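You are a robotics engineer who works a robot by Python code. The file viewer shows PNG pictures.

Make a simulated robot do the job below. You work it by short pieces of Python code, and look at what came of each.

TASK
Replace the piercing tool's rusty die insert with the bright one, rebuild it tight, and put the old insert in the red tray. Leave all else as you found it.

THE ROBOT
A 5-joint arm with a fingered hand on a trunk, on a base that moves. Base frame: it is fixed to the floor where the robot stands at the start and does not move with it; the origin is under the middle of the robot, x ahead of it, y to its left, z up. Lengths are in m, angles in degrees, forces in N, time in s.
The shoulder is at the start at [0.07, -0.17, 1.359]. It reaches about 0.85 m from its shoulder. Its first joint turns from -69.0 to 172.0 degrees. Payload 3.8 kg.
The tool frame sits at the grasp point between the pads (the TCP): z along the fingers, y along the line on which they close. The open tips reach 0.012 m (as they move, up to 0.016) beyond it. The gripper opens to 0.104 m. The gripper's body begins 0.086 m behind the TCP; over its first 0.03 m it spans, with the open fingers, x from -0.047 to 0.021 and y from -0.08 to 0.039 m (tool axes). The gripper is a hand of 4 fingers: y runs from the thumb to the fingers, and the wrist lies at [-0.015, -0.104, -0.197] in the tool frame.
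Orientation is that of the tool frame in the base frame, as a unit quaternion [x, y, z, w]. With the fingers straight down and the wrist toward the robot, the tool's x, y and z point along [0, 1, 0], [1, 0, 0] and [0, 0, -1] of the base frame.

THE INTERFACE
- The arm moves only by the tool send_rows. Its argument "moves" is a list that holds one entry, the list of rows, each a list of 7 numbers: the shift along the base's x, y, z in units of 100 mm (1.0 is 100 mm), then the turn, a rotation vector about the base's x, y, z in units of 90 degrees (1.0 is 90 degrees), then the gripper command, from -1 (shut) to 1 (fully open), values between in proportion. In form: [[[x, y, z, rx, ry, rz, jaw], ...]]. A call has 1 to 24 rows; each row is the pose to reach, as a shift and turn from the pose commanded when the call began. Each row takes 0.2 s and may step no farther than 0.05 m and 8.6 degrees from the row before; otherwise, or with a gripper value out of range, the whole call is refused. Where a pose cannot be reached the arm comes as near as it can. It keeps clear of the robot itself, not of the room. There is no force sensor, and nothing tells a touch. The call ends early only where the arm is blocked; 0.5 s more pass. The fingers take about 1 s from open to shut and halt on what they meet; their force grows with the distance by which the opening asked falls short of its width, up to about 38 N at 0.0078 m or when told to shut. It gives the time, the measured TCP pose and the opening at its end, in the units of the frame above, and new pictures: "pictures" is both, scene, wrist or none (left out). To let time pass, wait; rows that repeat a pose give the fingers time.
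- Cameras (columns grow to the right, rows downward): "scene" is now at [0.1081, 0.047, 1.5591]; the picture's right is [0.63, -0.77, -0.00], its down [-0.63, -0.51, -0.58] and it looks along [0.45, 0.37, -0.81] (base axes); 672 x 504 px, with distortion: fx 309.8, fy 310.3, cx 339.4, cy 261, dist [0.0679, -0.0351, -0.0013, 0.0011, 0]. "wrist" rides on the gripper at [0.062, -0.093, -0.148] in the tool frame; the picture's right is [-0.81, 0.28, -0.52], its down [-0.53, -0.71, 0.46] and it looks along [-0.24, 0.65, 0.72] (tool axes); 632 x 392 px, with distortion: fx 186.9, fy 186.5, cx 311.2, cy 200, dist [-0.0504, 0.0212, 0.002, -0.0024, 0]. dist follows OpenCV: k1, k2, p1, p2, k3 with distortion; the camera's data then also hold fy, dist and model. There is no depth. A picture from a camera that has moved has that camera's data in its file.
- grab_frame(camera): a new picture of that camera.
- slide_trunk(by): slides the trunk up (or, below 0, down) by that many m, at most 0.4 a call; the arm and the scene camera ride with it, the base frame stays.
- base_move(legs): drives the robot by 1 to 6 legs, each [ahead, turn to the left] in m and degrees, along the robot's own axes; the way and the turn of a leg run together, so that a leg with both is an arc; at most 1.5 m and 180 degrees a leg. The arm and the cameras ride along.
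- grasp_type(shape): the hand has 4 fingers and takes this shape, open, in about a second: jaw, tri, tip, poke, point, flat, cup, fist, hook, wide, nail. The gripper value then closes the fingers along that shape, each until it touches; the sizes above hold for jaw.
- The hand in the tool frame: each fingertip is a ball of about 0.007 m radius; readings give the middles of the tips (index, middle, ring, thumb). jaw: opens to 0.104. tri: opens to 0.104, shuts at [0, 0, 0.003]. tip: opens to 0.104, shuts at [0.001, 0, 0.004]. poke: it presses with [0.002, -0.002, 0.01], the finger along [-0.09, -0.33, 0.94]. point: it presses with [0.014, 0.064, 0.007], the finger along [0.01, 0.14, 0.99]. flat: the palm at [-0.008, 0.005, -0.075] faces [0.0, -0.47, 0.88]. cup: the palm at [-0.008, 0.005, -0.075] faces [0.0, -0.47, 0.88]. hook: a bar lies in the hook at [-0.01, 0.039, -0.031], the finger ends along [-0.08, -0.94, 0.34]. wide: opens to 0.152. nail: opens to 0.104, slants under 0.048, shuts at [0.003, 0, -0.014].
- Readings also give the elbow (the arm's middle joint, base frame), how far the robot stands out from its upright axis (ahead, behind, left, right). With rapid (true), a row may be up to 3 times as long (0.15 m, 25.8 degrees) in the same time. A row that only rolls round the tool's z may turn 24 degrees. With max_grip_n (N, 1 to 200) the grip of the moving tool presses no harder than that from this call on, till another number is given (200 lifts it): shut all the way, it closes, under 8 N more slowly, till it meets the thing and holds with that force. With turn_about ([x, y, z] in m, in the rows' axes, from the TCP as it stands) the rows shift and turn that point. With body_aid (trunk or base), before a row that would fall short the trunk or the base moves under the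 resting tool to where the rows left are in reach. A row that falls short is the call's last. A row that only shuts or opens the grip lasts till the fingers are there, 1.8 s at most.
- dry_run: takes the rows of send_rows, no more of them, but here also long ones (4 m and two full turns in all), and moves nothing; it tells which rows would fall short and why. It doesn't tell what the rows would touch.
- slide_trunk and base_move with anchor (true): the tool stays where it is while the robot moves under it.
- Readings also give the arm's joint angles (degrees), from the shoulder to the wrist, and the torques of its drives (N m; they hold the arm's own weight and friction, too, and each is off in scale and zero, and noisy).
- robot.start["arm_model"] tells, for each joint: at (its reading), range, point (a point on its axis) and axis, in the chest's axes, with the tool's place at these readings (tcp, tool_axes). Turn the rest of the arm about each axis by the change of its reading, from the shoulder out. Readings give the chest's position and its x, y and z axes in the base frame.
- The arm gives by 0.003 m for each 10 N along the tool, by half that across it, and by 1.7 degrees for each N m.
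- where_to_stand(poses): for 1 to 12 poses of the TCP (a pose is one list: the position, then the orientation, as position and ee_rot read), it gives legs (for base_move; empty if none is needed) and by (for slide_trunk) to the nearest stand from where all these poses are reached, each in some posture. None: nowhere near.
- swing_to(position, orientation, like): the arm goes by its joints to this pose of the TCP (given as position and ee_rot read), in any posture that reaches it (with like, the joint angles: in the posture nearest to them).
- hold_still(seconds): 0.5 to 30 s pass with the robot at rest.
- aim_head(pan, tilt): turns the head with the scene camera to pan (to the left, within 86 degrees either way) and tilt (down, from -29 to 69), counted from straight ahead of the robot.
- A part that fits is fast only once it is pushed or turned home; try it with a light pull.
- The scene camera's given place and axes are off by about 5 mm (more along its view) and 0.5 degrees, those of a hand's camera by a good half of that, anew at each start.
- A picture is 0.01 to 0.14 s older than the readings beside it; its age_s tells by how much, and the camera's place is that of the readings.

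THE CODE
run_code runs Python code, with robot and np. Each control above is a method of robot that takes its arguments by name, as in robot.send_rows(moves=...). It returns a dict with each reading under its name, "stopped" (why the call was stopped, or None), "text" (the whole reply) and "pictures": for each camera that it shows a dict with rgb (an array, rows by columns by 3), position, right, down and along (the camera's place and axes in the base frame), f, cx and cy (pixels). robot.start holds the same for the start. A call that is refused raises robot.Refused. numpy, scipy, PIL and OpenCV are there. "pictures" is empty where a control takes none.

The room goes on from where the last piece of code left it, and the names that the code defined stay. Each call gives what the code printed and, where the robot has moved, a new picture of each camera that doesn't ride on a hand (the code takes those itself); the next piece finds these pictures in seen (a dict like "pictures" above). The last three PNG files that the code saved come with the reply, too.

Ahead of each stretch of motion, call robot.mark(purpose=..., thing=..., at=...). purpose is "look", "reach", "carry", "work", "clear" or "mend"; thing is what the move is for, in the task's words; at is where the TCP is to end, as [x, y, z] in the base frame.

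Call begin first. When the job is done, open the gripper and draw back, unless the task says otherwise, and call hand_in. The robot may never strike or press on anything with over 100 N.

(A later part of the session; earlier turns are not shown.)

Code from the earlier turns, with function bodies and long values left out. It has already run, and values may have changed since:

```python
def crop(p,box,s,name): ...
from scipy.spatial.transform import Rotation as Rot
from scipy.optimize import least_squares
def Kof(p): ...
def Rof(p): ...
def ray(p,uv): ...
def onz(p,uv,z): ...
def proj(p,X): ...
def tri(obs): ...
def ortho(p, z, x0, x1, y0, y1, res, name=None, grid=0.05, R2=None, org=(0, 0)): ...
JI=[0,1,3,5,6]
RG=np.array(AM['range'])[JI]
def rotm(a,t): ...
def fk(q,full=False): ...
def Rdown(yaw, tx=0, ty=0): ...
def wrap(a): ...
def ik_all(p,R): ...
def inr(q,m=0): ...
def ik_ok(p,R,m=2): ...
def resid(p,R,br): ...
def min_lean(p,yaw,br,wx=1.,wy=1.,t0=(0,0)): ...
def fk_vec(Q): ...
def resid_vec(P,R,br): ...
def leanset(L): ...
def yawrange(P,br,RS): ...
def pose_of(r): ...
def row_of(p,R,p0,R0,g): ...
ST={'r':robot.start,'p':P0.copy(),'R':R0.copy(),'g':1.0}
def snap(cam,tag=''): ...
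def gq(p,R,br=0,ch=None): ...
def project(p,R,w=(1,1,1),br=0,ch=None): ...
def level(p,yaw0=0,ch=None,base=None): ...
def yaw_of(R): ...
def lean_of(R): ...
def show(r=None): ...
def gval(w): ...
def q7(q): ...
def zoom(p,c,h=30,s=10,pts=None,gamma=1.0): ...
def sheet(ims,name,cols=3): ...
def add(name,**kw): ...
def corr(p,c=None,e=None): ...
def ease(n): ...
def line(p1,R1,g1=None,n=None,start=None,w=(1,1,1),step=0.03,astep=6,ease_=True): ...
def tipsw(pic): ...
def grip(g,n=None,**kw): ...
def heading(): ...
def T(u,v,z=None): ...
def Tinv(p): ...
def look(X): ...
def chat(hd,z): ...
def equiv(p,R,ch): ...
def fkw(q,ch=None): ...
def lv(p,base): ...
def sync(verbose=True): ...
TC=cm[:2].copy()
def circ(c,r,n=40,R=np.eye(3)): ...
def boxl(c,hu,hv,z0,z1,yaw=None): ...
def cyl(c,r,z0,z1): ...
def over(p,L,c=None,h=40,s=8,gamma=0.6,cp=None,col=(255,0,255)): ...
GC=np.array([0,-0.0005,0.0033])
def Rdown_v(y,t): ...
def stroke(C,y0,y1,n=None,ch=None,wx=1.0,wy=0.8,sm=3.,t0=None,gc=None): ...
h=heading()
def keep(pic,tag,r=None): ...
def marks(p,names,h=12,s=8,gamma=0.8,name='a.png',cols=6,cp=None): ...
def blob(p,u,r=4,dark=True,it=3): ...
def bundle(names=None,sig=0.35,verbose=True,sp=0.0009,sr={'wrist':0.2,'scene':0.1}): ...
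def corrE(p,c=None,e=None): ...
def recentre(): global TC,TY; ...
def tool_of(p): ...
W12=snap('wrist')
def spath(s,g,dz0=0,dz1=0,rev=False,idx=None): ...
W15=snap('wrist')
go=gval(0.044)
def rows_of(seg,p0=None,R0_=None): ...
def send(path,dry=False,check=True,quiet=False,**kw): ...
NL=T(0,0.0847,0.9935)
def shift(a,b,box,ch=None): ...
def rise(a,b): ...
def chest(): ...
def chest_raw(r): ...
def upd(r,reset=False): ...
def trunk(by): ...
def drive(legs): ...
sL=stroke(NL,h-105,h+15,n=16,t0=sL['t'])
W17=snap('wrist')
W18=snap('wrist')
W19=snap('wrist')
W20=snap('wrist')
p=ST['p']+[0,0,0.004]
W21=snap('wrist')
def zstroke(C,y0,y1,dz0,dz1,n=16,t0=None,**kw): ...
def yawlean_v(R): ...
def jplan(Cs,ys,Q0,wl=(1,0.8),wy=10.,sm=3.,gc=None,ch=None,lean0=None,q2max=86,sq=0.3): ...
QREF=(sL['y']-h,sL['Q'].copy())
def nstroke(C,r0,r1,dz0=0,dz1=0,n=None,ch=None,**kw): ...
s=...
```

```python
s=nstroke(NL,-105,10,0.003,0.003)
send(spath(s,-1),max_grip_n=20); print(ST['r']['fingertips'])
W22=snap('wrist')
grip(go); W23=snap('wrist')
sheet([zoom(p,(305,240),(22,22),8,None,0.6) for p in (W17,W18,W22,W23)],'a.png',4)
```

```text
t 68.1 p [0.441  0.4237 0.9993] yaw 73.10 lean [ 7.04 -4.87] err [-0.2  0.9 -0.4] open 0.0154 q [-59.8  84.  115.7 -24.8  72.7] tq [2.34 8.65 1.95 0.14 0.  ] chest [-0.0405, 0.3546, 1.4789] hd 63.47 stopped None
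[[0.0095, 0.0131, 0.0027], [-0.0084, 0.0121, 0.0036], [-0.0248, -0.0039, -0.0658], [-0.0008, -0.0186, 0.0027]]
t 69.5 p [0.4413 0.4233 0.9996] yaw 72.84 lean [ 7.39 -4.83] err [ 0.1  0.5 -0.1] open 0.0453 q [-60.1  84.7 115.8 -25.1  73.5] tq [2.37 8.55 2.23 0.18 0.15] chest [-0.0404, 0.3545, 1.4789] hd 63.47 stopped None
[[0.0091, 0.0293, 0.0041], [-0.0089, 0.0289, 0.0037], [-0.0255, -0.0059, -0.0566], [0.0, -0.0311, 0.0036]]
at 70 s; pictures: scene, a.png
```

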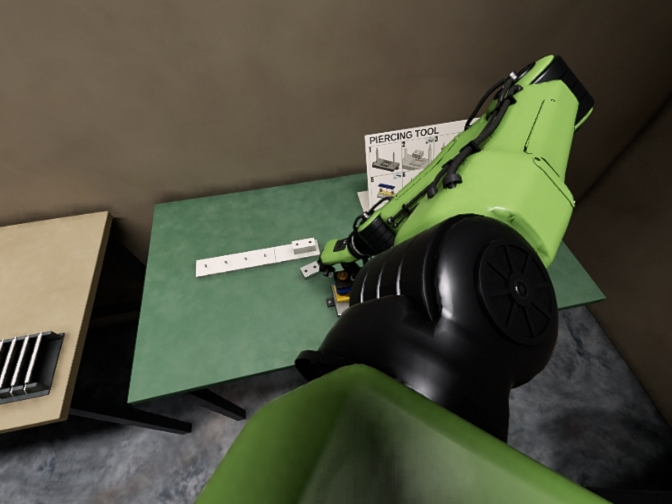

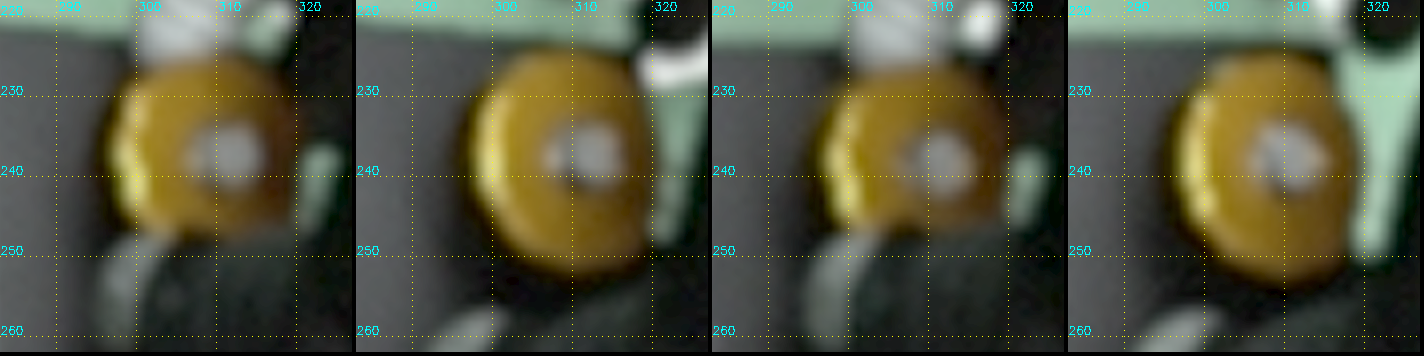

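```python
trunk(0.007); sync()
r1=yaw_of(ST['R'])-h
s=nstroke(NL,-105,r1,0.0,0.008); send(spath(s,go,rev=True))
W24=snap('wrist'); rise(W19,W24); rise(W12,W24)
sheet([zoom(p,(305,240),(22,22),10,None,0.5) for p in (W12,W19,W24)],'a.png',3)
```

```text
t 70.2 p [0.44   0.4231 1.007 ] yaw 72.96 lean [ 7.4  -4.82] err [-1.2  0.3  0.3] open 0.0445 q [-60.   84.4 115.8 -25.   73.2] tq [2.39 7.79 2.08 0.26 0.02] chest [-0.0415, 0.3542, 1.4859] hd 63.47 stopped None
sync shift [-0.4  0.3 -0.2] spread [0.6 0.8 0.5] meas-cmd [-0.8  0.   0.5] rot [-0.15  0.06 -0.48]
t 73.6 p [0.4401 0.4232 0.9964] yaw -41.69 lean [2.36 0.05] err [-1.6  1.8 -0.4] open 0.0445 q [ -19.1   33.6  115.9 -108.5  113.2] tq [ 1.9   9.3   4.62 -0.18  0.11] chest [-0.0392, 0.3549, 1.4867] hd 63.47 stopped None
plates [ 0.64 -0.75] nut side [ 1.11 -0.56] nut [ 0.79 -0.68]
plates [ 1.06 -1.32] nut side [ 1.92 -0.38] nut [ 1.43 -0.91]
at 74 s; pictures: scene, a.png
```

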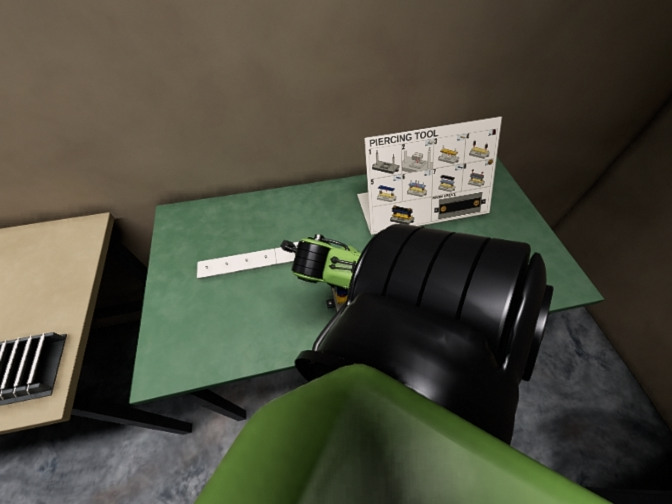

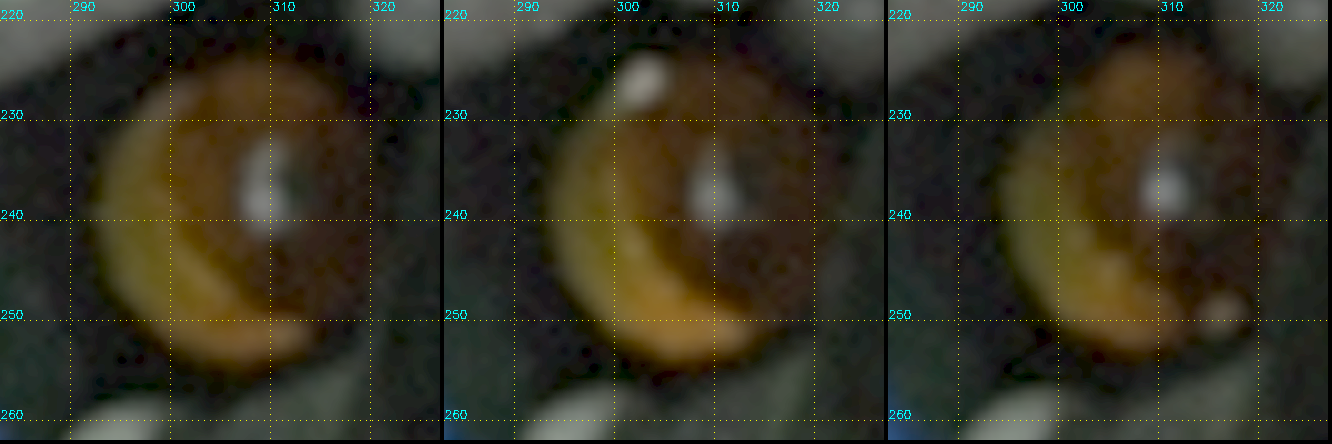

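```python
def pull_stroke(C,r0,r1,z0,pull=0.004,n=None):
    n=n or int(np.ceil(abs(r1-r0)/8.0))+1; hd=heading(); rel=np.linspace(r0,r1,n)
    dz=z0+np.linspace(0,0.0005,n); dz[-2]+=pull/2; dz[-1]+=pull
    Q0=np.stack([np.interp(rel,QREF[0],QREF[1][:,k]) for k in range(5)],1)
    return jplan(np.array(C)+np.outer(dz,[0,0,1]),rel+hd,Q0)
s=pull_stroke(NL,-105,28,0.0); print(np.c_[s['y']-h,s['t'],s['Q']].round(1)[[0,-4,-3,-2,-1]])
grip(-1,20); send(spath(s,-1)); print(ST['r']['fingertips'])
W25=snap('wrist')
L=cyl(T(0,.0847),.013,.985,.999)+boxl(TC,.024,.104,.971,.983)
sheet([over(W25,L,T(0,.085,.99),(40,35),10,0.6)],'a.png',3)
```

```text
[[-105.     2.3   -0.1  -19.1   33.7  115.7 -108.4  112.9]
 [   4.5    3.8   -0.4  -57.3   77.3  112.5  -20.3   73.3]
 [  12.4    3.6   -0.2  -58.4   79.7  110.3  -13.5   69.2]
 [  20.2    3.8    0.   -59.8   83.   108.3   -7.3   65.7]
 [  28.     3.4   -0.1  -60.8   85.3  106.3   -1.2   61.2]]
t 75.3 p [0.4417 0.4219 0.9968] yaw -41.84 lean [2.36 0.05] err [0.  0.5 0. ] open 0.0154 q [ -19.    33.6  115.7 -108.4  113.2] tq [ 1.36 10.3   5.4  -0.45  0.03] chest [-0.0391, 0.3545, 1.4866] hd 63.47 stopped None
[[0.0095, 0.0132, 0.0048], [-0.0095, 0.015, 0.003], [-0.0254, -0.0067, -0.0594], [0.0013, -0.0179, 0.0033]]
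t 79.2 p [0.4397 0.4216 0.9993] yaw 91.50 lean [3.32 0.27] err [-1.5 -0.9 -2. ] open 0.0127 q [-61.   84.9 106.1  -0.7  61. ] tq [ 4.49 10.58  0.33  0.3   0.05] chest [-0.0396, 0.3572, 1.4871] hd 63.49 stopped None
[[0.0087, 0.0152, 0.005], [-0.0086, 0.0162, 0.004], [-0.0258, -0.0038, -0.0662], [0.0029, -0.0174, 0.0035]]
at 79 s; pictures: scene, a.png
```

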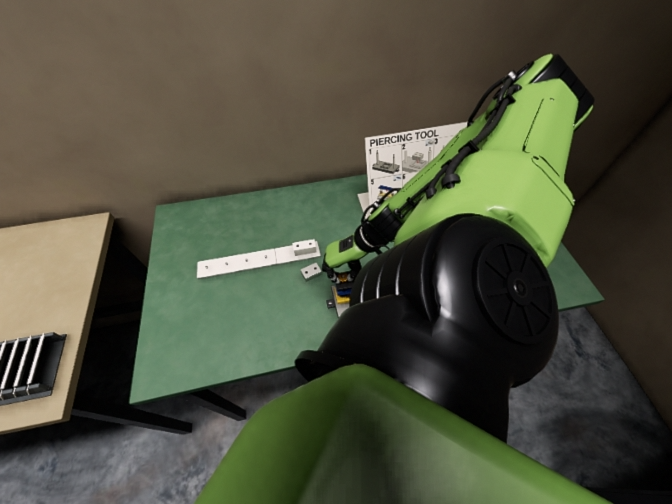

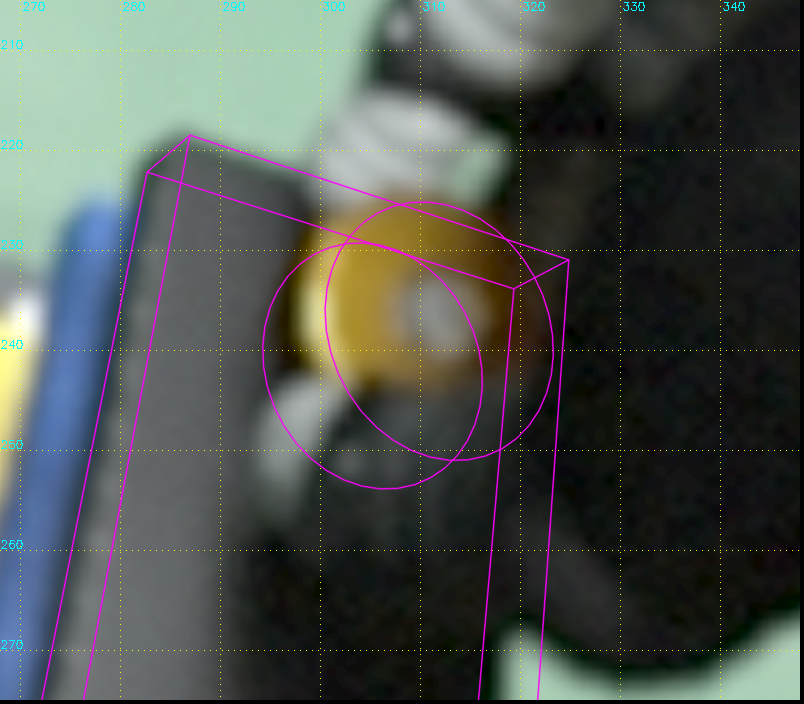

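```python
def tq(): return np.array(ST['r']['joint torques'])[JI]
def jac_force(tau,q=None):
    """force of the hand on the thing (base axes) from a change of the torques"""
    q=np.array(ST['r']['joint angles'])[JI] if q is None else q
    p,R,pts,axs=fk(q,True); J=np.cross(axs,p-pts); 
    F=np.linalg.lstsq(J/np.array([.5,.5,.35,.15,.06])[:,None],tau/np.array([.5,.5,.35,.15,.06]),rcond=None)[0]; return chest()[1]@F
LOG=[]
def undo_cycle(C,z0,r0=-105,r1=28,base=None):
    t1=tq(); grip(go); t0=tq(); print('pull was',jac_force(t1-t0).round(1))
    rr=yaw_of(ST['R'])-heading(); zz=(ST['p']+ST['R']@GC-C)[2]
    s=nstroke(C,r0,rr,z0,zz); send(spath(s,go,rev=True))
    a=snap('wrist')
    s=pull_stroke(C,r0,r1,z0); grip(-1,20); send(spath(s,-1)); b=snap('wrist')
    F=jac_force(tq()-t0); print('pull now',F.round(1),ST['r']['fingertips']); LOG.append((a,b,F)); return F
for k in range(2):
    F=undo_cycle(NL,0.001); rise(W24,LOG[-1][0])
    if F[2]<3: break
sheet([zoom(p,(305,240),(22,22),8,None,0.5) for p in [W24]+[l[0] for l in LOG]+[W25]+[l[1] for l in LOG]],'a.png',len(LOG)+1)
```

```text
t 80.7 p [0.442  0.4242 1.0018] yaw 91.38 lean [3.44 0.27] err [0.8 1.7 0.5] open 0.0437 q [-60.9  85.5 106.2  -1.   61.7] tq [1.92 7.9  1.64 0.38 0.08] chest [-0.0406, 0.3558, 1.4859] hd 63.47 stopped None
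[[0.0091, 0.0286, 0.0035], [-0.0085, 0.0291, 0.0038], [-0.0252, -0.0059, -0.0556], [-0.0004, -0.03, 0.003]]
pull was [  5.3 -16.3  41.1]
t 84.7 p [0.4407 0.4225 0.9982] yaw -41.84 lean [2.21 0.11] err [-1.   1.1  0.4] open 0.0437 q [ -19.    33.8  116.1 -108.7  113.4] tq [ 1.59 10.23  4.61 -0.19  0.03] chest [-0.0409, 0.3555, 1.4857] hd 63.47 stopped None
t 86.4 p [0.4411 0.4225 0.9982] yaw -41.84 lean [2.26 0.  ] err [-0.6  1.1  0.4] open 0.0175 q [ -19.    33.8  116.1 -108.8  113.3] tq [ 1.69  9.04  4.95 -0.3   0.06] chest [-0.0407, 0.3559, 1.4857] hd 63.47 stopped None
[[0.0091, 0.0136, 0.0042], [-0.0086, 0.0149, 0.0039], [-0.0261, -0.0073, -0.0615], [0.0013, -0.0199, 0.0017]]
t 90.2 p [0.4404 0.4214 0.9996] yaw 91.24 lean [ 5.9  -4.98] err [-0.5 -1.3 -2.6] open 0.0154 q [-61.   85.2 110.5 -10.   58.2] tq [ 4.72 11.16  1.16 -0.25 -0.1 ] chest [-0.0393, 0.3551, 1.4858] hd 63.48 stopped None
pull now [  4.5 -16.4  44.6] [[0.0091, 0.0136, 0.0042], [-0.0086, 0.0149, 0.0039], [-0.0254, -0.0039, -0.0661], [0.0022, -0.0185, 0.0032]]
plates [-0.06  0.85] nut side [-0.63  0.62] nut [-0.31  0.76]
t 91.6 p [0.442  0.4213 1.003 ] yaw 91.10 lean [ 6.01 -5.22] err [ 1.1 -1.4  0.8] open 0.0433 q [-60.9  85.9 110.5 -10.4  58.9] tq [1.51 8.87 1.66 0.37 0.15] chest [-0.0404, 0.3556, 1.4865] hd 63.47 stopped None
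[[0.0088, 0.0288, 0.0039], [-0.0096, 0.0293, 0.0033], [-0.0252, -0.0068, -0.0561], [-0.0007, -0.03, 0.0027]]
pull was [ 4.6 -8.9 29.2]
t 95.5 p [0.4411 0.4217 0.9972] yaw -41.59 lean [2.11 0.07] err [-0.6  0.3 -0.6] open 0.0437 q [ -19.1   33.7  115.9 -108.5  113.2] tq [ 1.55  9.32  4.33 -0.25  0.07] chest [-0.0405, 0.3558, 1.4865] hd 63.47 stopped None
t 97.4 p [0.4416 0.4215 0.9971] yaw -41.69 lean [2.16 0.22] err [-0.1  0.1 -0.7] open 0.0145 q [ -19.1   33.8  115.9 -108.5  113.3] tq [ 1.24  9.75  5.05 -0.3   0.  ] chest [-0.0404, 0.3557, 1.4865] hd 63.47 stopped None
[[0.01, 0.0127, 0.0056], [-0.0086, 0.0142, 0.0038], [-0.0253, -0.0066, -0.0623], [-0.0005, -0.019, 0.0022]]
t 101.2 p [0.4394 0.4216 1.0006] yaw 91.45 lean [ 6.14 -5.08] err [-1.4 -1.1 -1.6] open 0.0123 q [-61.2  85.6 110.7 -10.4  58.4] tq [ 3.32  9.37  0.98 -0.32 -0.09] chest [-0.0399, 0.3555, 1.4864] hd 63.48 stopped None
pull now [ 3.7 -3.2 10.7] [[0.0096, 0.0141, 0.0055], [-0.0083, 0.0147, 0.0036], [-0.0247, -0.0043, -0.0647], [0.0015, -0.019, 0.0027]]
plates [-0.36  1.05] nut side [-0.5   0.65] nut [-0.22  0.85]
at 101 s; pictures: scene, a.png
```

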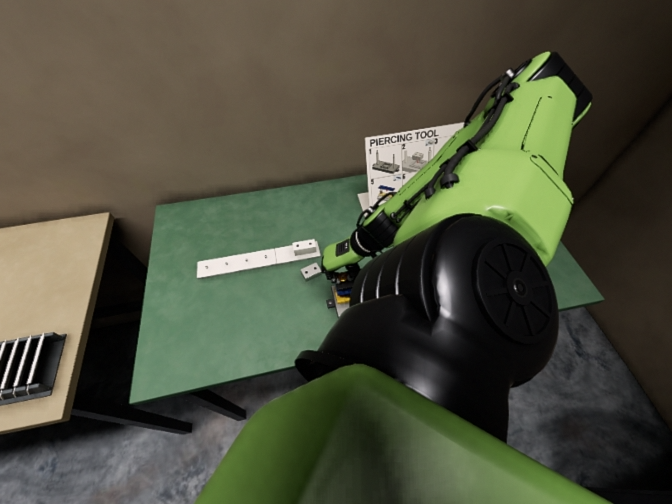

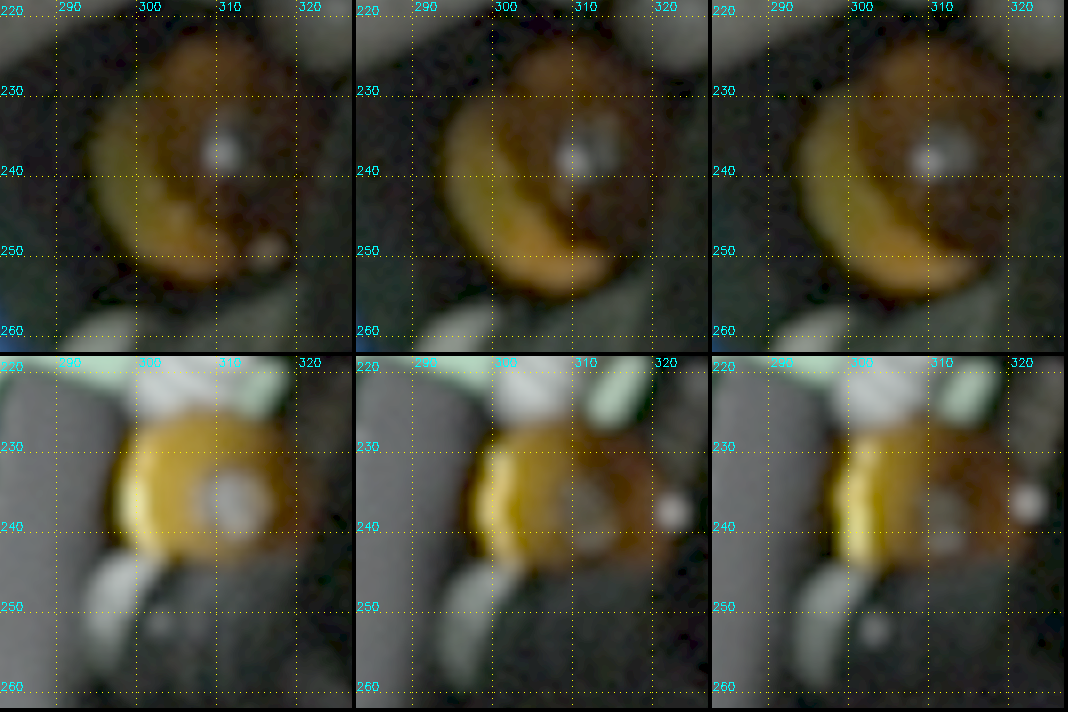

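```python
def snapn(cam,n=8):
    d=snap(cam); acc=d['rgb'].astype('f4')
    for i in range(n-1): acc+=robot.grab_frame(camera=cam)['pictures'][cam]['rgb']
    print('noise',np.std(acc/n-d['rgb']).round(2)); d['f32']=acc/n; d['rgb']=np.round(acc/n).astype('u1'); return d
W26=snapn('wrist'); S26=snapn('scene')
L=cyl(T(0,.0847),.013,.985,.999)+cyl(T(0,.0847),.004,.999,1.003)+boxl(TC,.024,.104,.971,.983)
sheet([zoom(p,(305,238),(30,22),10,None,0.55) for p in (W15,W18,W23,W25,LOG[0][1],W26)],'a.png',2)
sheet([zoom(S26,(345,283),(22,22),16,None,0.6),over(W26,L,T(0,.085,.99),(40,35),10,0.6)],'b.png',2)
```

```text
noise 2.52
noise 0.72
at 101 s; pictures: a.png, b.png
```

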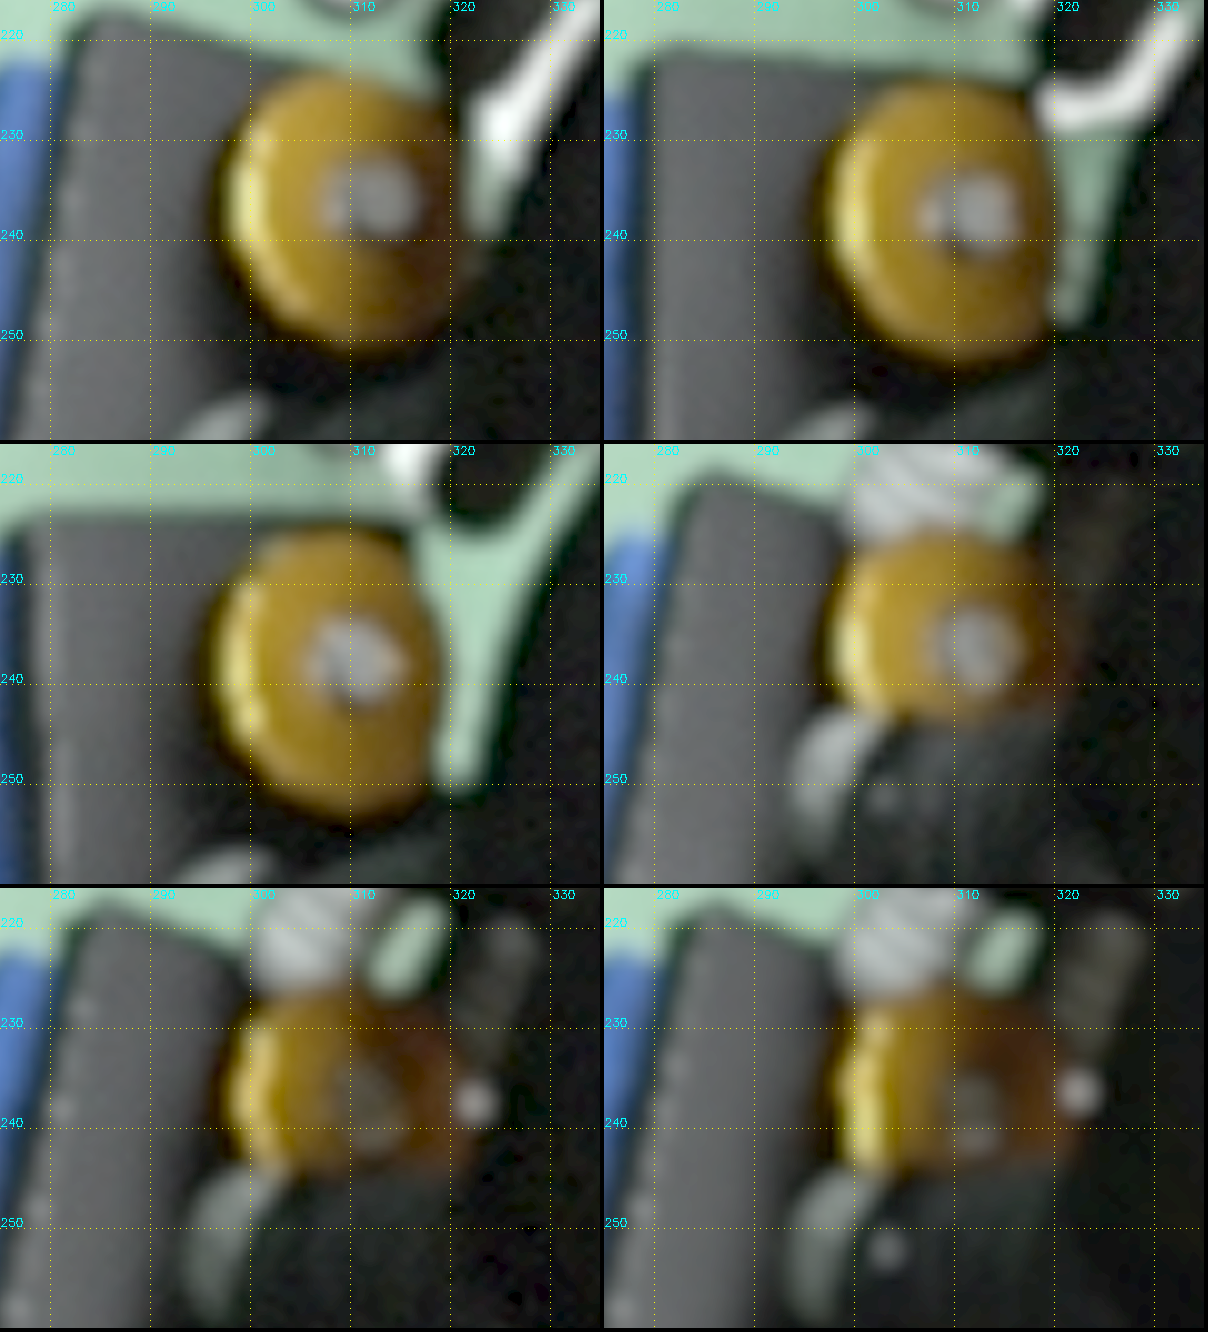

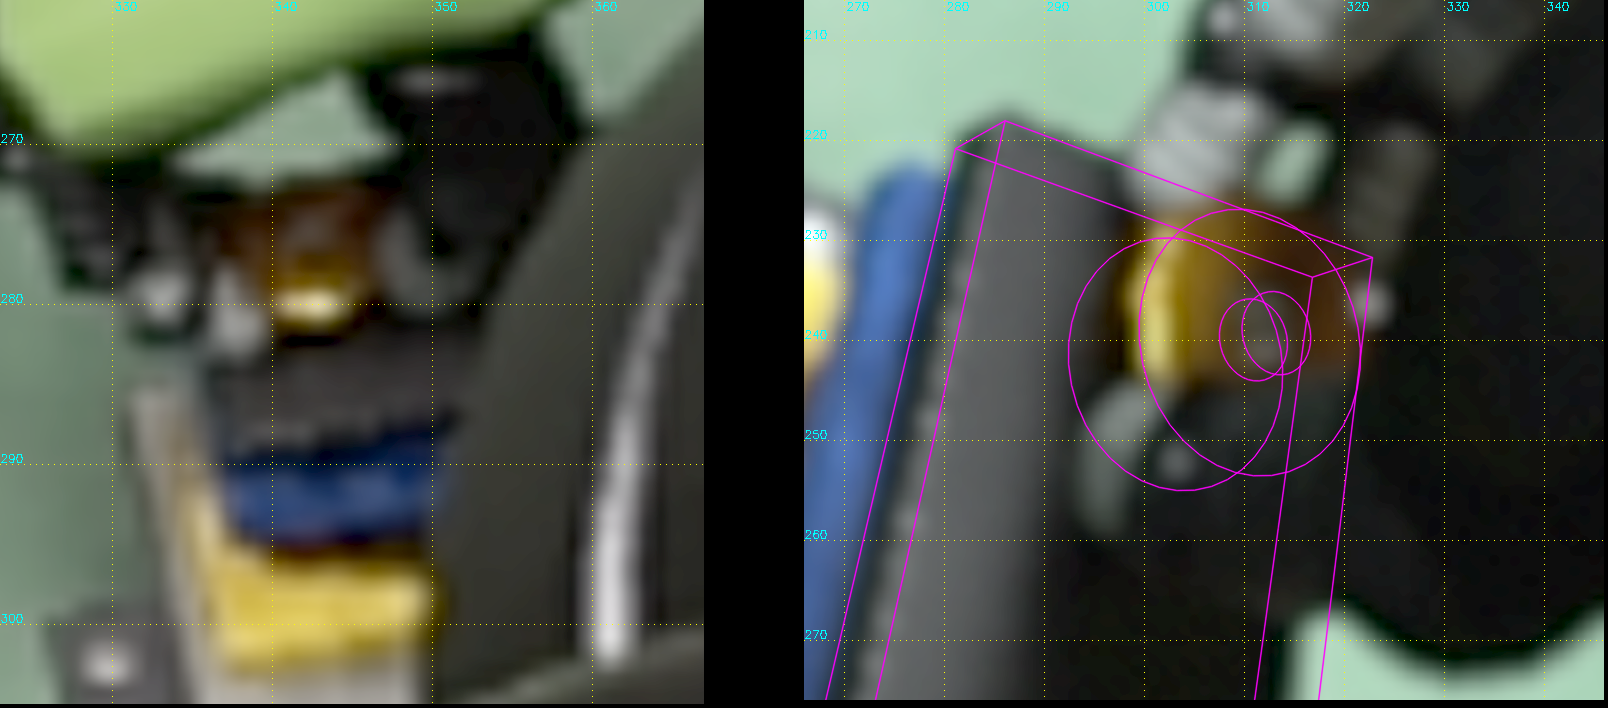

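```python
def back(C,z0,r0=-105):
    grip(go); a=snapn('wrist',4)
    rr=yaw_of(ST['R'])-heading(); zz=(ST['p']+ST['R']@GC-C)[2]
    s=nstroke(C,r0,rr,z0,zz); send(spath(s,go,rev=True)); return a,snapn('wrist',4)
W27,W28=back(NL,0.001); t0=tq(); rise(W24,W28)
grip(-1,15); W29=snapn('wrist',4); print(jac_force(tq()-t0))
p=ST['p']+[0,0,0.005]; send(line(p,project(p,ST['R'],(1,1,1))[0],n=2)); print(ST['r']['fingertips'],jac_force(tq()-t0))
W30=snapn('wrist',4); rise(W29,W30)
sheet([zoom(p,(300,240),(30,22),10,None,0.5) for p in (W27,W28,W29,W30)],'a.png',2)
```

```text
t 102.5 p [0.4401 0.4232 1.0024] yaw 91.20 lean [ 6.48 -5.21] err [-0.7  0.5  0.2] open 0.0433 q [-61.2  86.2 110.8 -10.9  59. ] tq [2.3  8.48 1.72 0.32 0.06] chest [-0.0407, 0.3549, 1.4864] hd 63.46 stopped None
[[0.0086, 0.0311, 0.0042], [-0.0087, 0.0294, 0.0045], [-0.0257, -0.0067, -0.0561], [-0.0003, -0.03, 0.0033]]
noise 1.53
t 106.4 p [0.4422 0.4218 0.9973] yaw -41.95 lean [ 2.15 -0.04] err [ 0.5  0.4 -0.5] open 0.0439 q [ -18.8   33.6  115.7 -108.8  113.2] tq [ 2.15  9.08  4.58 -0.22  0.12] chest [-0.0406, 0.3554, 1.4863] hd 63.47 stopped None
noise 1.06
plates [0.38 0.91] nut side [1.28 2.48] nut [0.87 0.79]
t 108.1 p [0.4424 0.4211 0.9982] yaw -41.84 lean [2.26 0.  ] err [ 0.7 -0.3  0.4] open 0.0179 q [ -18.8   33.7  115.7 -108.7  113.1] tq [ 1.62  9.1   4.63 -0.28  0.02] chest [-0.0403, 0.3551, 1.4863] hd 63.47 stopped None
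[[0.0085, 0.014, 0.0042], [-0.0091, 0.0151, 0.0037], [-0.0253, -0.0067, -0.0613], [-0.0007, -0.0192, 0.0029]]
noise 2.57
[-0.9603 -0.3161  0.0504]
t 109.0 p [0.4422 0.4236 1.0009] yaw -41.84 lean [ 1.94 -0.14] err [ 0.5  2.2 -1.9] open 0.0162 q [ -18.7   33.9  116.2 -109.4  113.1] tq [ 2.79 12.72  7.63 -0.54  0.14] chest [-0.0386, 0.3546, 1.4865] hd 63.47 stopped None
[[0.0097, 0.0126, 0.0042], [-0.0091, 0.0151, 0.0037], [-0.026, -0.0036, -0.0657], [-0.0007, -0.0192, 0.0029]] [-0.4306 -0.9026 12.7708]
noise 2.6
plates [-0.87  1.18] nut side [-0.92  0.72] nut [-0.66  0.91]
at 109 s; pictures: scene, a.png
```

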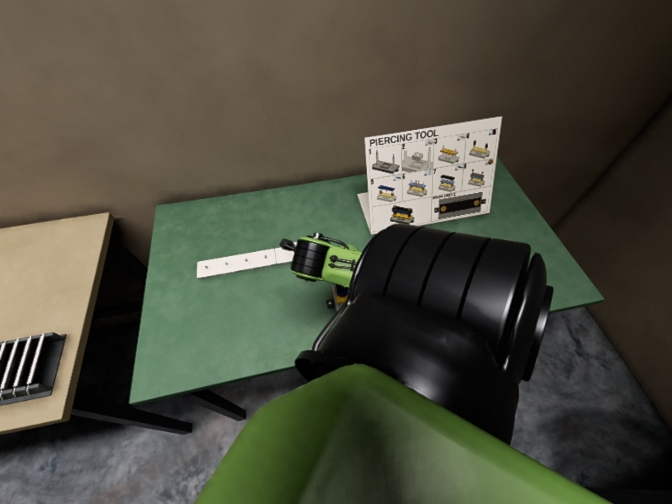

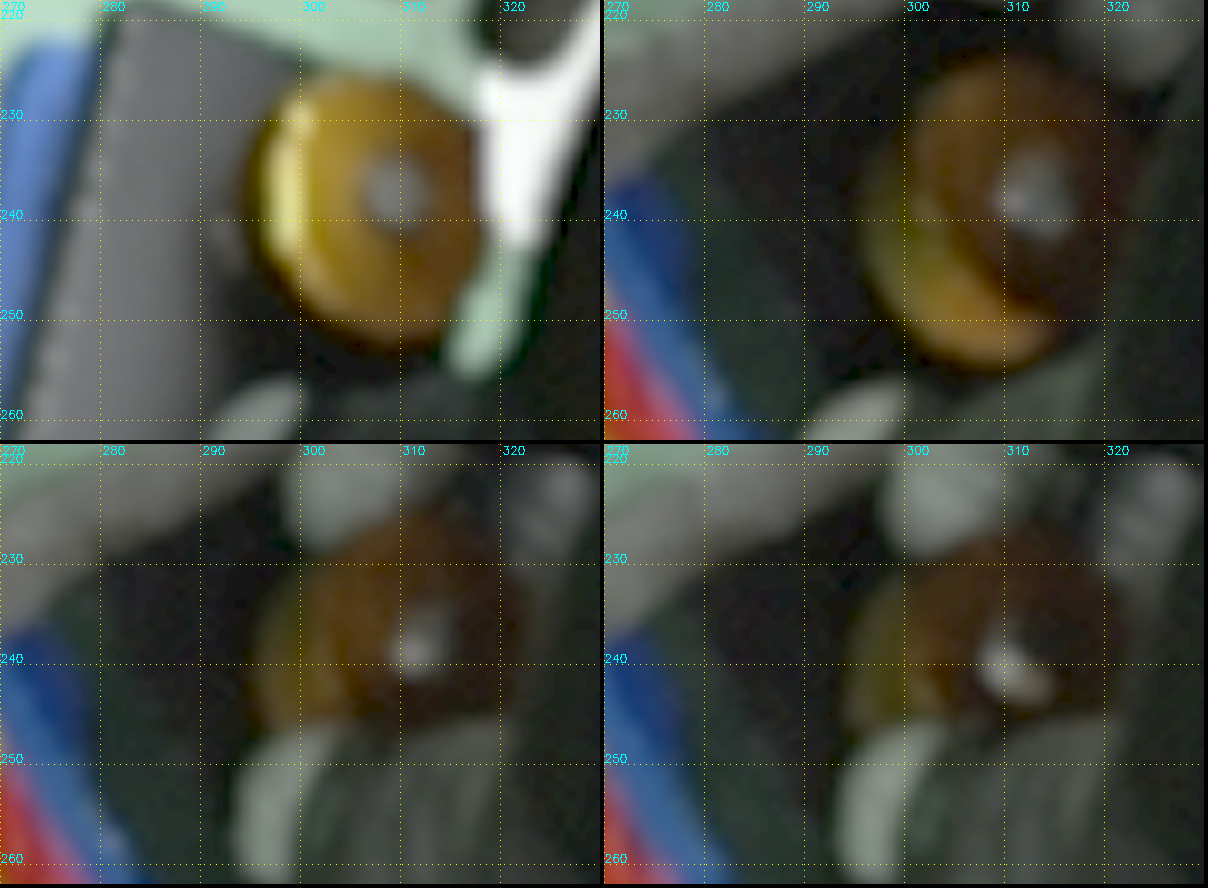

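```python
c,Cc=chest()
for dh in (0,-2,-4):
    ch=(c,Rot.from_euler('z',dh,degrees=True).as_matrix()@Cc)
    for dz in (0.003,0.008,0.014):
        s=nstroke(NL,-105,30,dz,dz,ch=ch); print(dh,dz,np.linalg.norm(s['t'],axis=1).round(0).astype(int),s['Q'][0,3].round(),s['Q'][-1,1].round())
```

```text
0 0.003 [2 2 2 2 2 2 1 1 1 1 2 3 3 4 5 5 5 4] -109.0 84.0
0 0.008 [ 2  2  2  2  2  1  1  1  1  2  3  4  5  6  8  9 11 13] -110.0 86.0
0 0.014 [ 1  2  2  2  1  1  1  1  2  2  3  5  6  8 10 13 15 18] -111.0 86.0
-2 0.003 [4 4 4 4 3 2 2 1 0 0 1 1 1 2 2 3 4 6] -110.0 76.0
-2 0.008 [3 4 4 3 3 2 1 1 0 0 0 1 1 2 2 2 3 4] -111.0 80.0
-2 0.014 [3 3 3 3 2 2 1 0 1 1 1 1 2 3 4 6 7 8] -112.0 86.0
-4 0.003 [ 5  6  5  5  4  4  2  1  1  1  2  3  4  4  6  7  9 12] -110.0 69.0
-4 0.008 [ 5  5  5  5  4  3  2  1  0  1  2  3  3  4  4  5  7 10] -111.0 72.0
-4 0.014 [5 5 5 4 4 3 2 1 0 1 2 2 2 2 3 3 4 6] -113.0 77.0
at 109 s; pictures: none, as the robot has not moved
```

```python
s=nstroke(NL,-105,15,0.004,0.0025); send(spath(s,-1),max_grip_n=18); 
grip(go); W31=snapn('wrist',4)
rr=yaw_of(ST['R'])-heading()
n=16; rel=np.linspace(-98,rr,n); dz=np.interp(rel,[-98,-75,-30,rr],[0.024,0.02,0.004,0.0025])
Q0=np.stack([np.interp(rel,QREF[0],QREF[1][:,k]) for k in range(5)],1)
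s=jplan(NL+np.outer(dz,[0,0,1]),rel+heading(),Q0); send(spath(s,go,rev=True))
W32=snapn('wrist',4)
drive([[0,-2.3]])
W33=snapn('wrist',4)
sheet([zoom(p,(300,240),(30,22),10,None,0.5) for p in (W27,W31,W32,W33)],'a.png',2)
```

```text
t 112.4 p [0.4398 0.4241 0.9992] yaw 78.36 lean [ 4.53 -0.81] err [-1.5  1.5 -0. ] open 0.0158 q [-59.2  81.8 111.  -13.6  68.6] tq [ 2.69 10.57  0.07 -0.49 -0.12] chest [-0.0406, 0.3563, 1.4873] hd 63.46 stopped None
t 113.8 p [0.4419 0.423  0.9996] yaw 78.24 lean [ 4.73 -1.06] err [0.6 0.4 0.4] open 0.0434 q [-59.4  82.2 110.7 -13.7  68.9] tq [1.3  8.31 2.15 0.3  0.07] chest [-0.0391, 0.3555, 1.4851] hd 63.47 stopped None
[[0.0087, 0.0287, 0.0043], [-0.0091, 0.0291, 0.0038], [-0.0255, -0.0067, -0.0563], [-0.0004, -0.0299, 0.0031]]
noise 1.0
t 117.2 p [0.4405 0.422  1.0216] yaw -34.97 lean [ 0.92 -0.04] err [-1.1  0.5  0.8] open 0.0435 q [ -21.    36.5  121.2 -109.2  109.1] tq [ 0.88  9.78  4.47 -0.22  0.01] chest [-0.0413, 0.3554, 1.4872] hd 63.47 stopped None
noise 2.36
t 118.0 p [0.4437 0.4006 1.0207] yaw -37.13 lean [ 0.97 -0.16] err [ 0.6  0.6 -0.2] open 0.0435 q [ -21.1   36.5  121.2 -109.1  109. ] tq [ 1.32  9.94  4.95 -0.04  0.14] chest [-0.0411, 0.3534, 1.487] hd 61.06 stopped None
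sync shift [1.  1.9 0.1] spread [0.2 0.3 0.4] meas-cmd [-0.4 -1.3 -0.3] rot [-0.1   0.1  -0.19]
noise 3.3
at 118 s; pictures: scene, a.png
```

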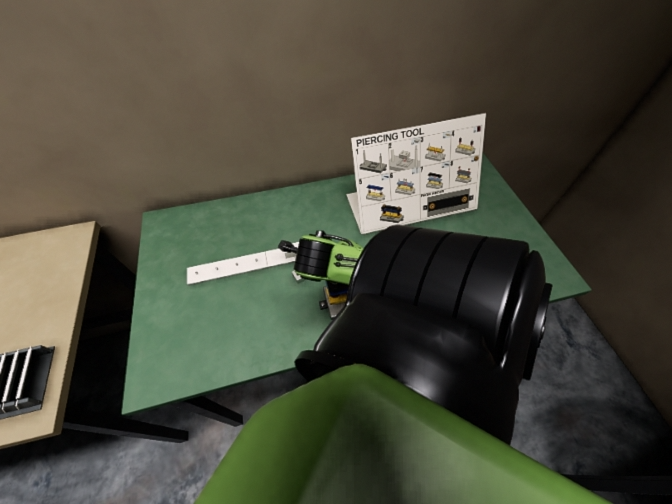

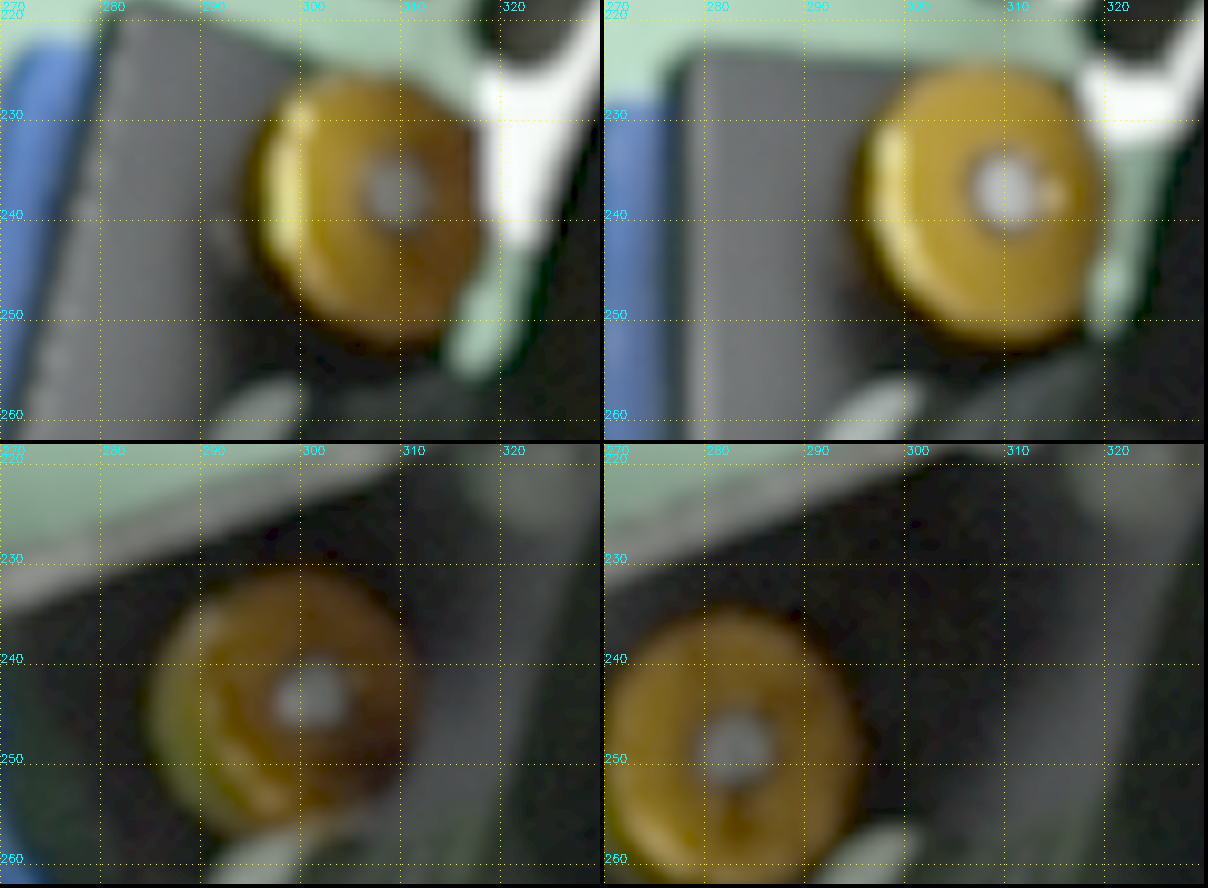

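```python
h=heading()
def prof(C,r0,r1,rz,dz,n=None,**kw):
    n=n or int(np.ceil(abs(r1-r0)/8.1))+1; rel=np.linspace(r0,r1,n)
    Q0=np.stack([np.interp(rel,QREF[0],QREF[1][:,k]) for k in range(5)],1)
    return jplan(np.array(C)+np.outer(np.interp(rel,rz,dz),[0,0,1]),rel+heading(),Q0,**kw)
def undo(C,z0,r0=-106,r1=30,test=True):
    """hand is open round the nut at r0; returns True if the nut is free (and keeps hold of it)"""
    t0=tq(); grip(-1,15); t0=(t0+tq())/2
    s=prof(C,r0,r1,[r0,r0+8,r0+16,r0+40,r1],[z0,z0+0.002,z0+0.004,z0+0.0005,z0+0.001])
    pth=spath(s,-1)
    if test:
        a=snap('wrist'); send(pth[:2]); F=jac_force(tq()-t0); b=snap('wrist'); print('PULL',F.round(1)); LOG.append((a,b,F))
        if F[2]<3.5: return True
        pth=pth[2:]
    send(pth); grip(go); LOGE.append(snapn('wrist',4))
    s=nstroke(C,r0,r1,z0+0.0007,z0+0.001); send(spath(s,go,rev=True)); return False
LOGE=[]
s=nstroke(NL,-106,30,0.003,0.003)
a=line(s['P'][0]+[0,0,0.018],project(s['P'][0]+[0,0,0.018],Rdown(h-101,2,0))[0],n=2); send(a+line(s['P'][0],s['R'][0],start=a[-1],n=2))
z0=0.003
for k in range(3):
    free=undo(NL,z0)
    if free: break
    z0+=0.0007
print(free,k,z0)
sheet([zoom(p,(305,238),(22,20),10,None,0.6) for p in [W31]+LOGE],'a.png',3)
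sheet([zoom(p,(300,240),(30,22),10,None,0.5) for p in LOG[-1][:2]],'b.png',2)
```

```text
t 119.1 p [0.4402 0.4205 1.0008] yaw -45.30 lean [ 4.13 -0.41] err [-1.5 -0.8  1. ] open 0.0435 q [ -15.4   31.5  114.8 -110.7  111.6] tq [ 2.53  8.61  4.51 -0.21  0.06] chest [-0.0406, 0.3546, 1.4857] hd 61.07 stopped None
t 120.8 p [0.4394 0.4208 1.0008] yaw -45.04 lean [ 4.09 -0.29] err [-2.3 -0.5  1. ] open 0.0163 q [ -15.5   31.6  115.  -110.8  111.7] tq [ 2.48 10.36  5.41 -0.15  0.11] chest [-0.041, 0.3545, 1.4857] hd 61.07 stopped None
[[0.0088, 0.015, 0.0044], [-0.0083, 0.0137, 0.0044], [-0.0254, -0.0069, -0.0598], [0.0002, -0.0179, 0.003]]
t 121.6 p [0.4402 0.4203 1.0014] yaw -29.44 lean [ 4.13 -0.25] err [-1.6 -1.2 -2.4] open 0.0156 q [ -21.    34.6  118.8 -101.5  102. ] tq [ 4.04 13.31  6.12 -0.22  0.18] chest [-0.0403, 0.3549, 1.4856] hd 61.07 stopped None
PULL [ 4.4 -1.8  7.9]
t 125.0 p [0.4415 0.4204 1.0006] yaw 90.91 lean [-4.54 -5.66] err [ 0.6 -1.7 -0.2] open 0.016 q [-54.9  74.5 107.1  -1.3  47.7] tq [ 0.19 10.3   3.8   1.11  0.15] chest [-0.0401, 0.3546, 1.4867] hd 61.07 stopped None
t 126.3 p [0.4398 0.4225 1.0008] yaw 90.91 lean [-4.54 -5.66] err [-1.1  0.4 -0. ] open 0.0444 q [-54.8  74.2 107.1  -1.4  47.7] tq [0.47 8.96 2.11 0.47 0.13] chest [-0.0404, 0.3548, 1.4863] hd 61.07 stopped None
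[[0.0087, 0.0292, 0.0043], [-0.0093, 0.0291, 0.004], [-0.0249, -0.0074, -0.0561], [0.0004, -0.0298, 0.0028]]
noise 2.5
t 130.1 p [0.44   0.4217 1.0001] yaw -45.31 lean [ 4.18 -0.51] err [-1.7  0.4 -0.4] open 0.0442 q [ -15.2   31.5  114.8 -111.   111.7] tq [ 2.64  9.47  4.48 -0.23  0.03] chest [-0.0392, 0.3552, 1.4863] hd 61.07 stopped None
t 131.6 p [0.4426 0.4215 1.0003] yaw -45.20 lean [ 3.82 -0.53] err [ 0.9  0.2 -0.2] open 0.0195 q [ -15.2   31.5  114.7 -110.9  111.5] tq [ 2.32  9.49  4.59 -0.03  0.09] chest [-0.0419, 0.3542, 1.4862] hd 61.07 stopped None
[[0.0092, 0.0145, 0.0042], [-0.0091, 0.0156, 0.0048], [-0.0249, -0.0067, -0.0571], [0.0003, -0.0201, 0.003]]
t 132.7 p [0.4419 0.4193 1.0022] yaw -29.03 lean [ 3.99 -0.45] err [ 0.1 -2.2 -2.3] open 0.0163 q [ -21.    34.8  118.8 -101.6  101.7] tq [ 3.57 12.05  5.84 -0.37  0.14] chest [-0.0399, 0.3559, 1.4864] hd 61.08 stopped None
PULL [ 1.8 -1.6  7.6]
t 136.1 p [0.4414 0.4223 1.001 ] yaw 90.89 lean [-4.32 -5.42] err [ 0.5  0.2 -0.5] open 0.0166 q [-55.   75.  107.   -1.2  48.5] tq [ 1.16 10.21  2.12  0.41  0.1 ] chest [-0.0408, 0.3544, 1.4873] hd 61.07 stopped None
t 137.5 p [0.4417 0.4226 1.001 ] yaw 90.66 lean [-4.33 -5.3 ] err [ 0.8  0.5 -0.5] open 0.0427 q [-55.   74.9 106.9  -1.2  48.5] tq [0.36 9.43 2.43 0.49 0.1 ] chest [-0.0409, 0.3547, 1.4873] hd 61.07 stopped None
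[[0.0097, 0.0288, 0.0045], [-0.0087, 0.0291, 0.0039], [-0.0254, -0.0073, -0.0556], [-0.0003, -0.0313, 0.0027]]
noise 6.03
t 141.3 p [0.4413 0.422  1.0008] yaw -45.30 lean [ 3.98 -0.35] err [-0.4  0.7 -0.4] open 0.0428 q [ -15.4   31.6  115.1 -111.1  111.7] tq [ 2.86  9.91  4.41 -0.16  0.08] chest [-0.0406, 0.3547, 1.487] hd 61.07 stopped None
t 143.0 p [0.4407 0.4208 1.0008] yaw -45.04 lean [ 3.94 -0.23] err [-1.  -0.5 -0.4] open 0.0174 q [ -15.4   31.6  115.1 -110.9  111.5] tq [ 2.56 10.47  4.9  -0.22  0.05] chest [-0.0405, 0.3554, 1.4872] hd 61.07 stopped None
[[0.0083, 0.0157, 0.0043], [-0.0093, 0.0139, 0.0032], [-0.0256, -0.0069, -0.0611], [-0.0018, -0.0179, 0.0029]]
t 143.8 p [0.4411 0.421  1.0034] yaw -29.30 lean [ 4.   -0.71] err [-0.7 -0.5 -1.8] open 0.0164 q [ -20.6   34.6  118.8 -102.2  101.5] tq [ 3.75 13.51  7.11 -0.2   0.18] chest [-0.0401, 0.3553, 1.487] hd 61.07 stopped None
PULL [ 1.4 -0.8 10.5]
t 147.2 p [0.4408 0.4226 1.001 ] yaw 90.52 lean [-3.76 -5.29] err [-0.1  0.5 -1.2] open 0.0172 q [-55.3  75.4 107.4  -2.   48.9] tq [0.18 9.33 3.17 0.82 0.19] chest [-0.0405, 0.3552, 1.4872] hd 61.07 stopped None
t 148.6 p [0.4403 0.4227 1.001 ] yaw 90.40 lean [-3.77 -5.29] err [-0.6  0.6 -1.2] open 0.0437 q [-55.2  75.3 107.5  -2.1  49. ] tq [0.84 9.48 2.48 0.5  0.13] chest [-0.0407, 0.3552, 1.4872] hd 61.07 stopped None
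[[0.0093, 0.0291, 0.0037], [-0.0087, 0.0292, 0.0041], [-0.025, -0.0069, -0.0556], [0.0002, -0.0299, 0.0034]]
noise 0.96
t 152.5 p [0.4409 0.4205 1.0006] yaw -45.45 lean [ 3.83 -0.29] err [-0.8 -0.8 -1.3] open 0.0437 q [ -15.3   31.6  115.1 -111.2  111.9] tq [ 2.39  9.33  4.53 -0.18  0.15] chest [-0.0406, 0.3556, 1.4872] hd 61.07 stopped None
False 2 0.0051
at 152 s; pictures: scene, a.png, b.png
```

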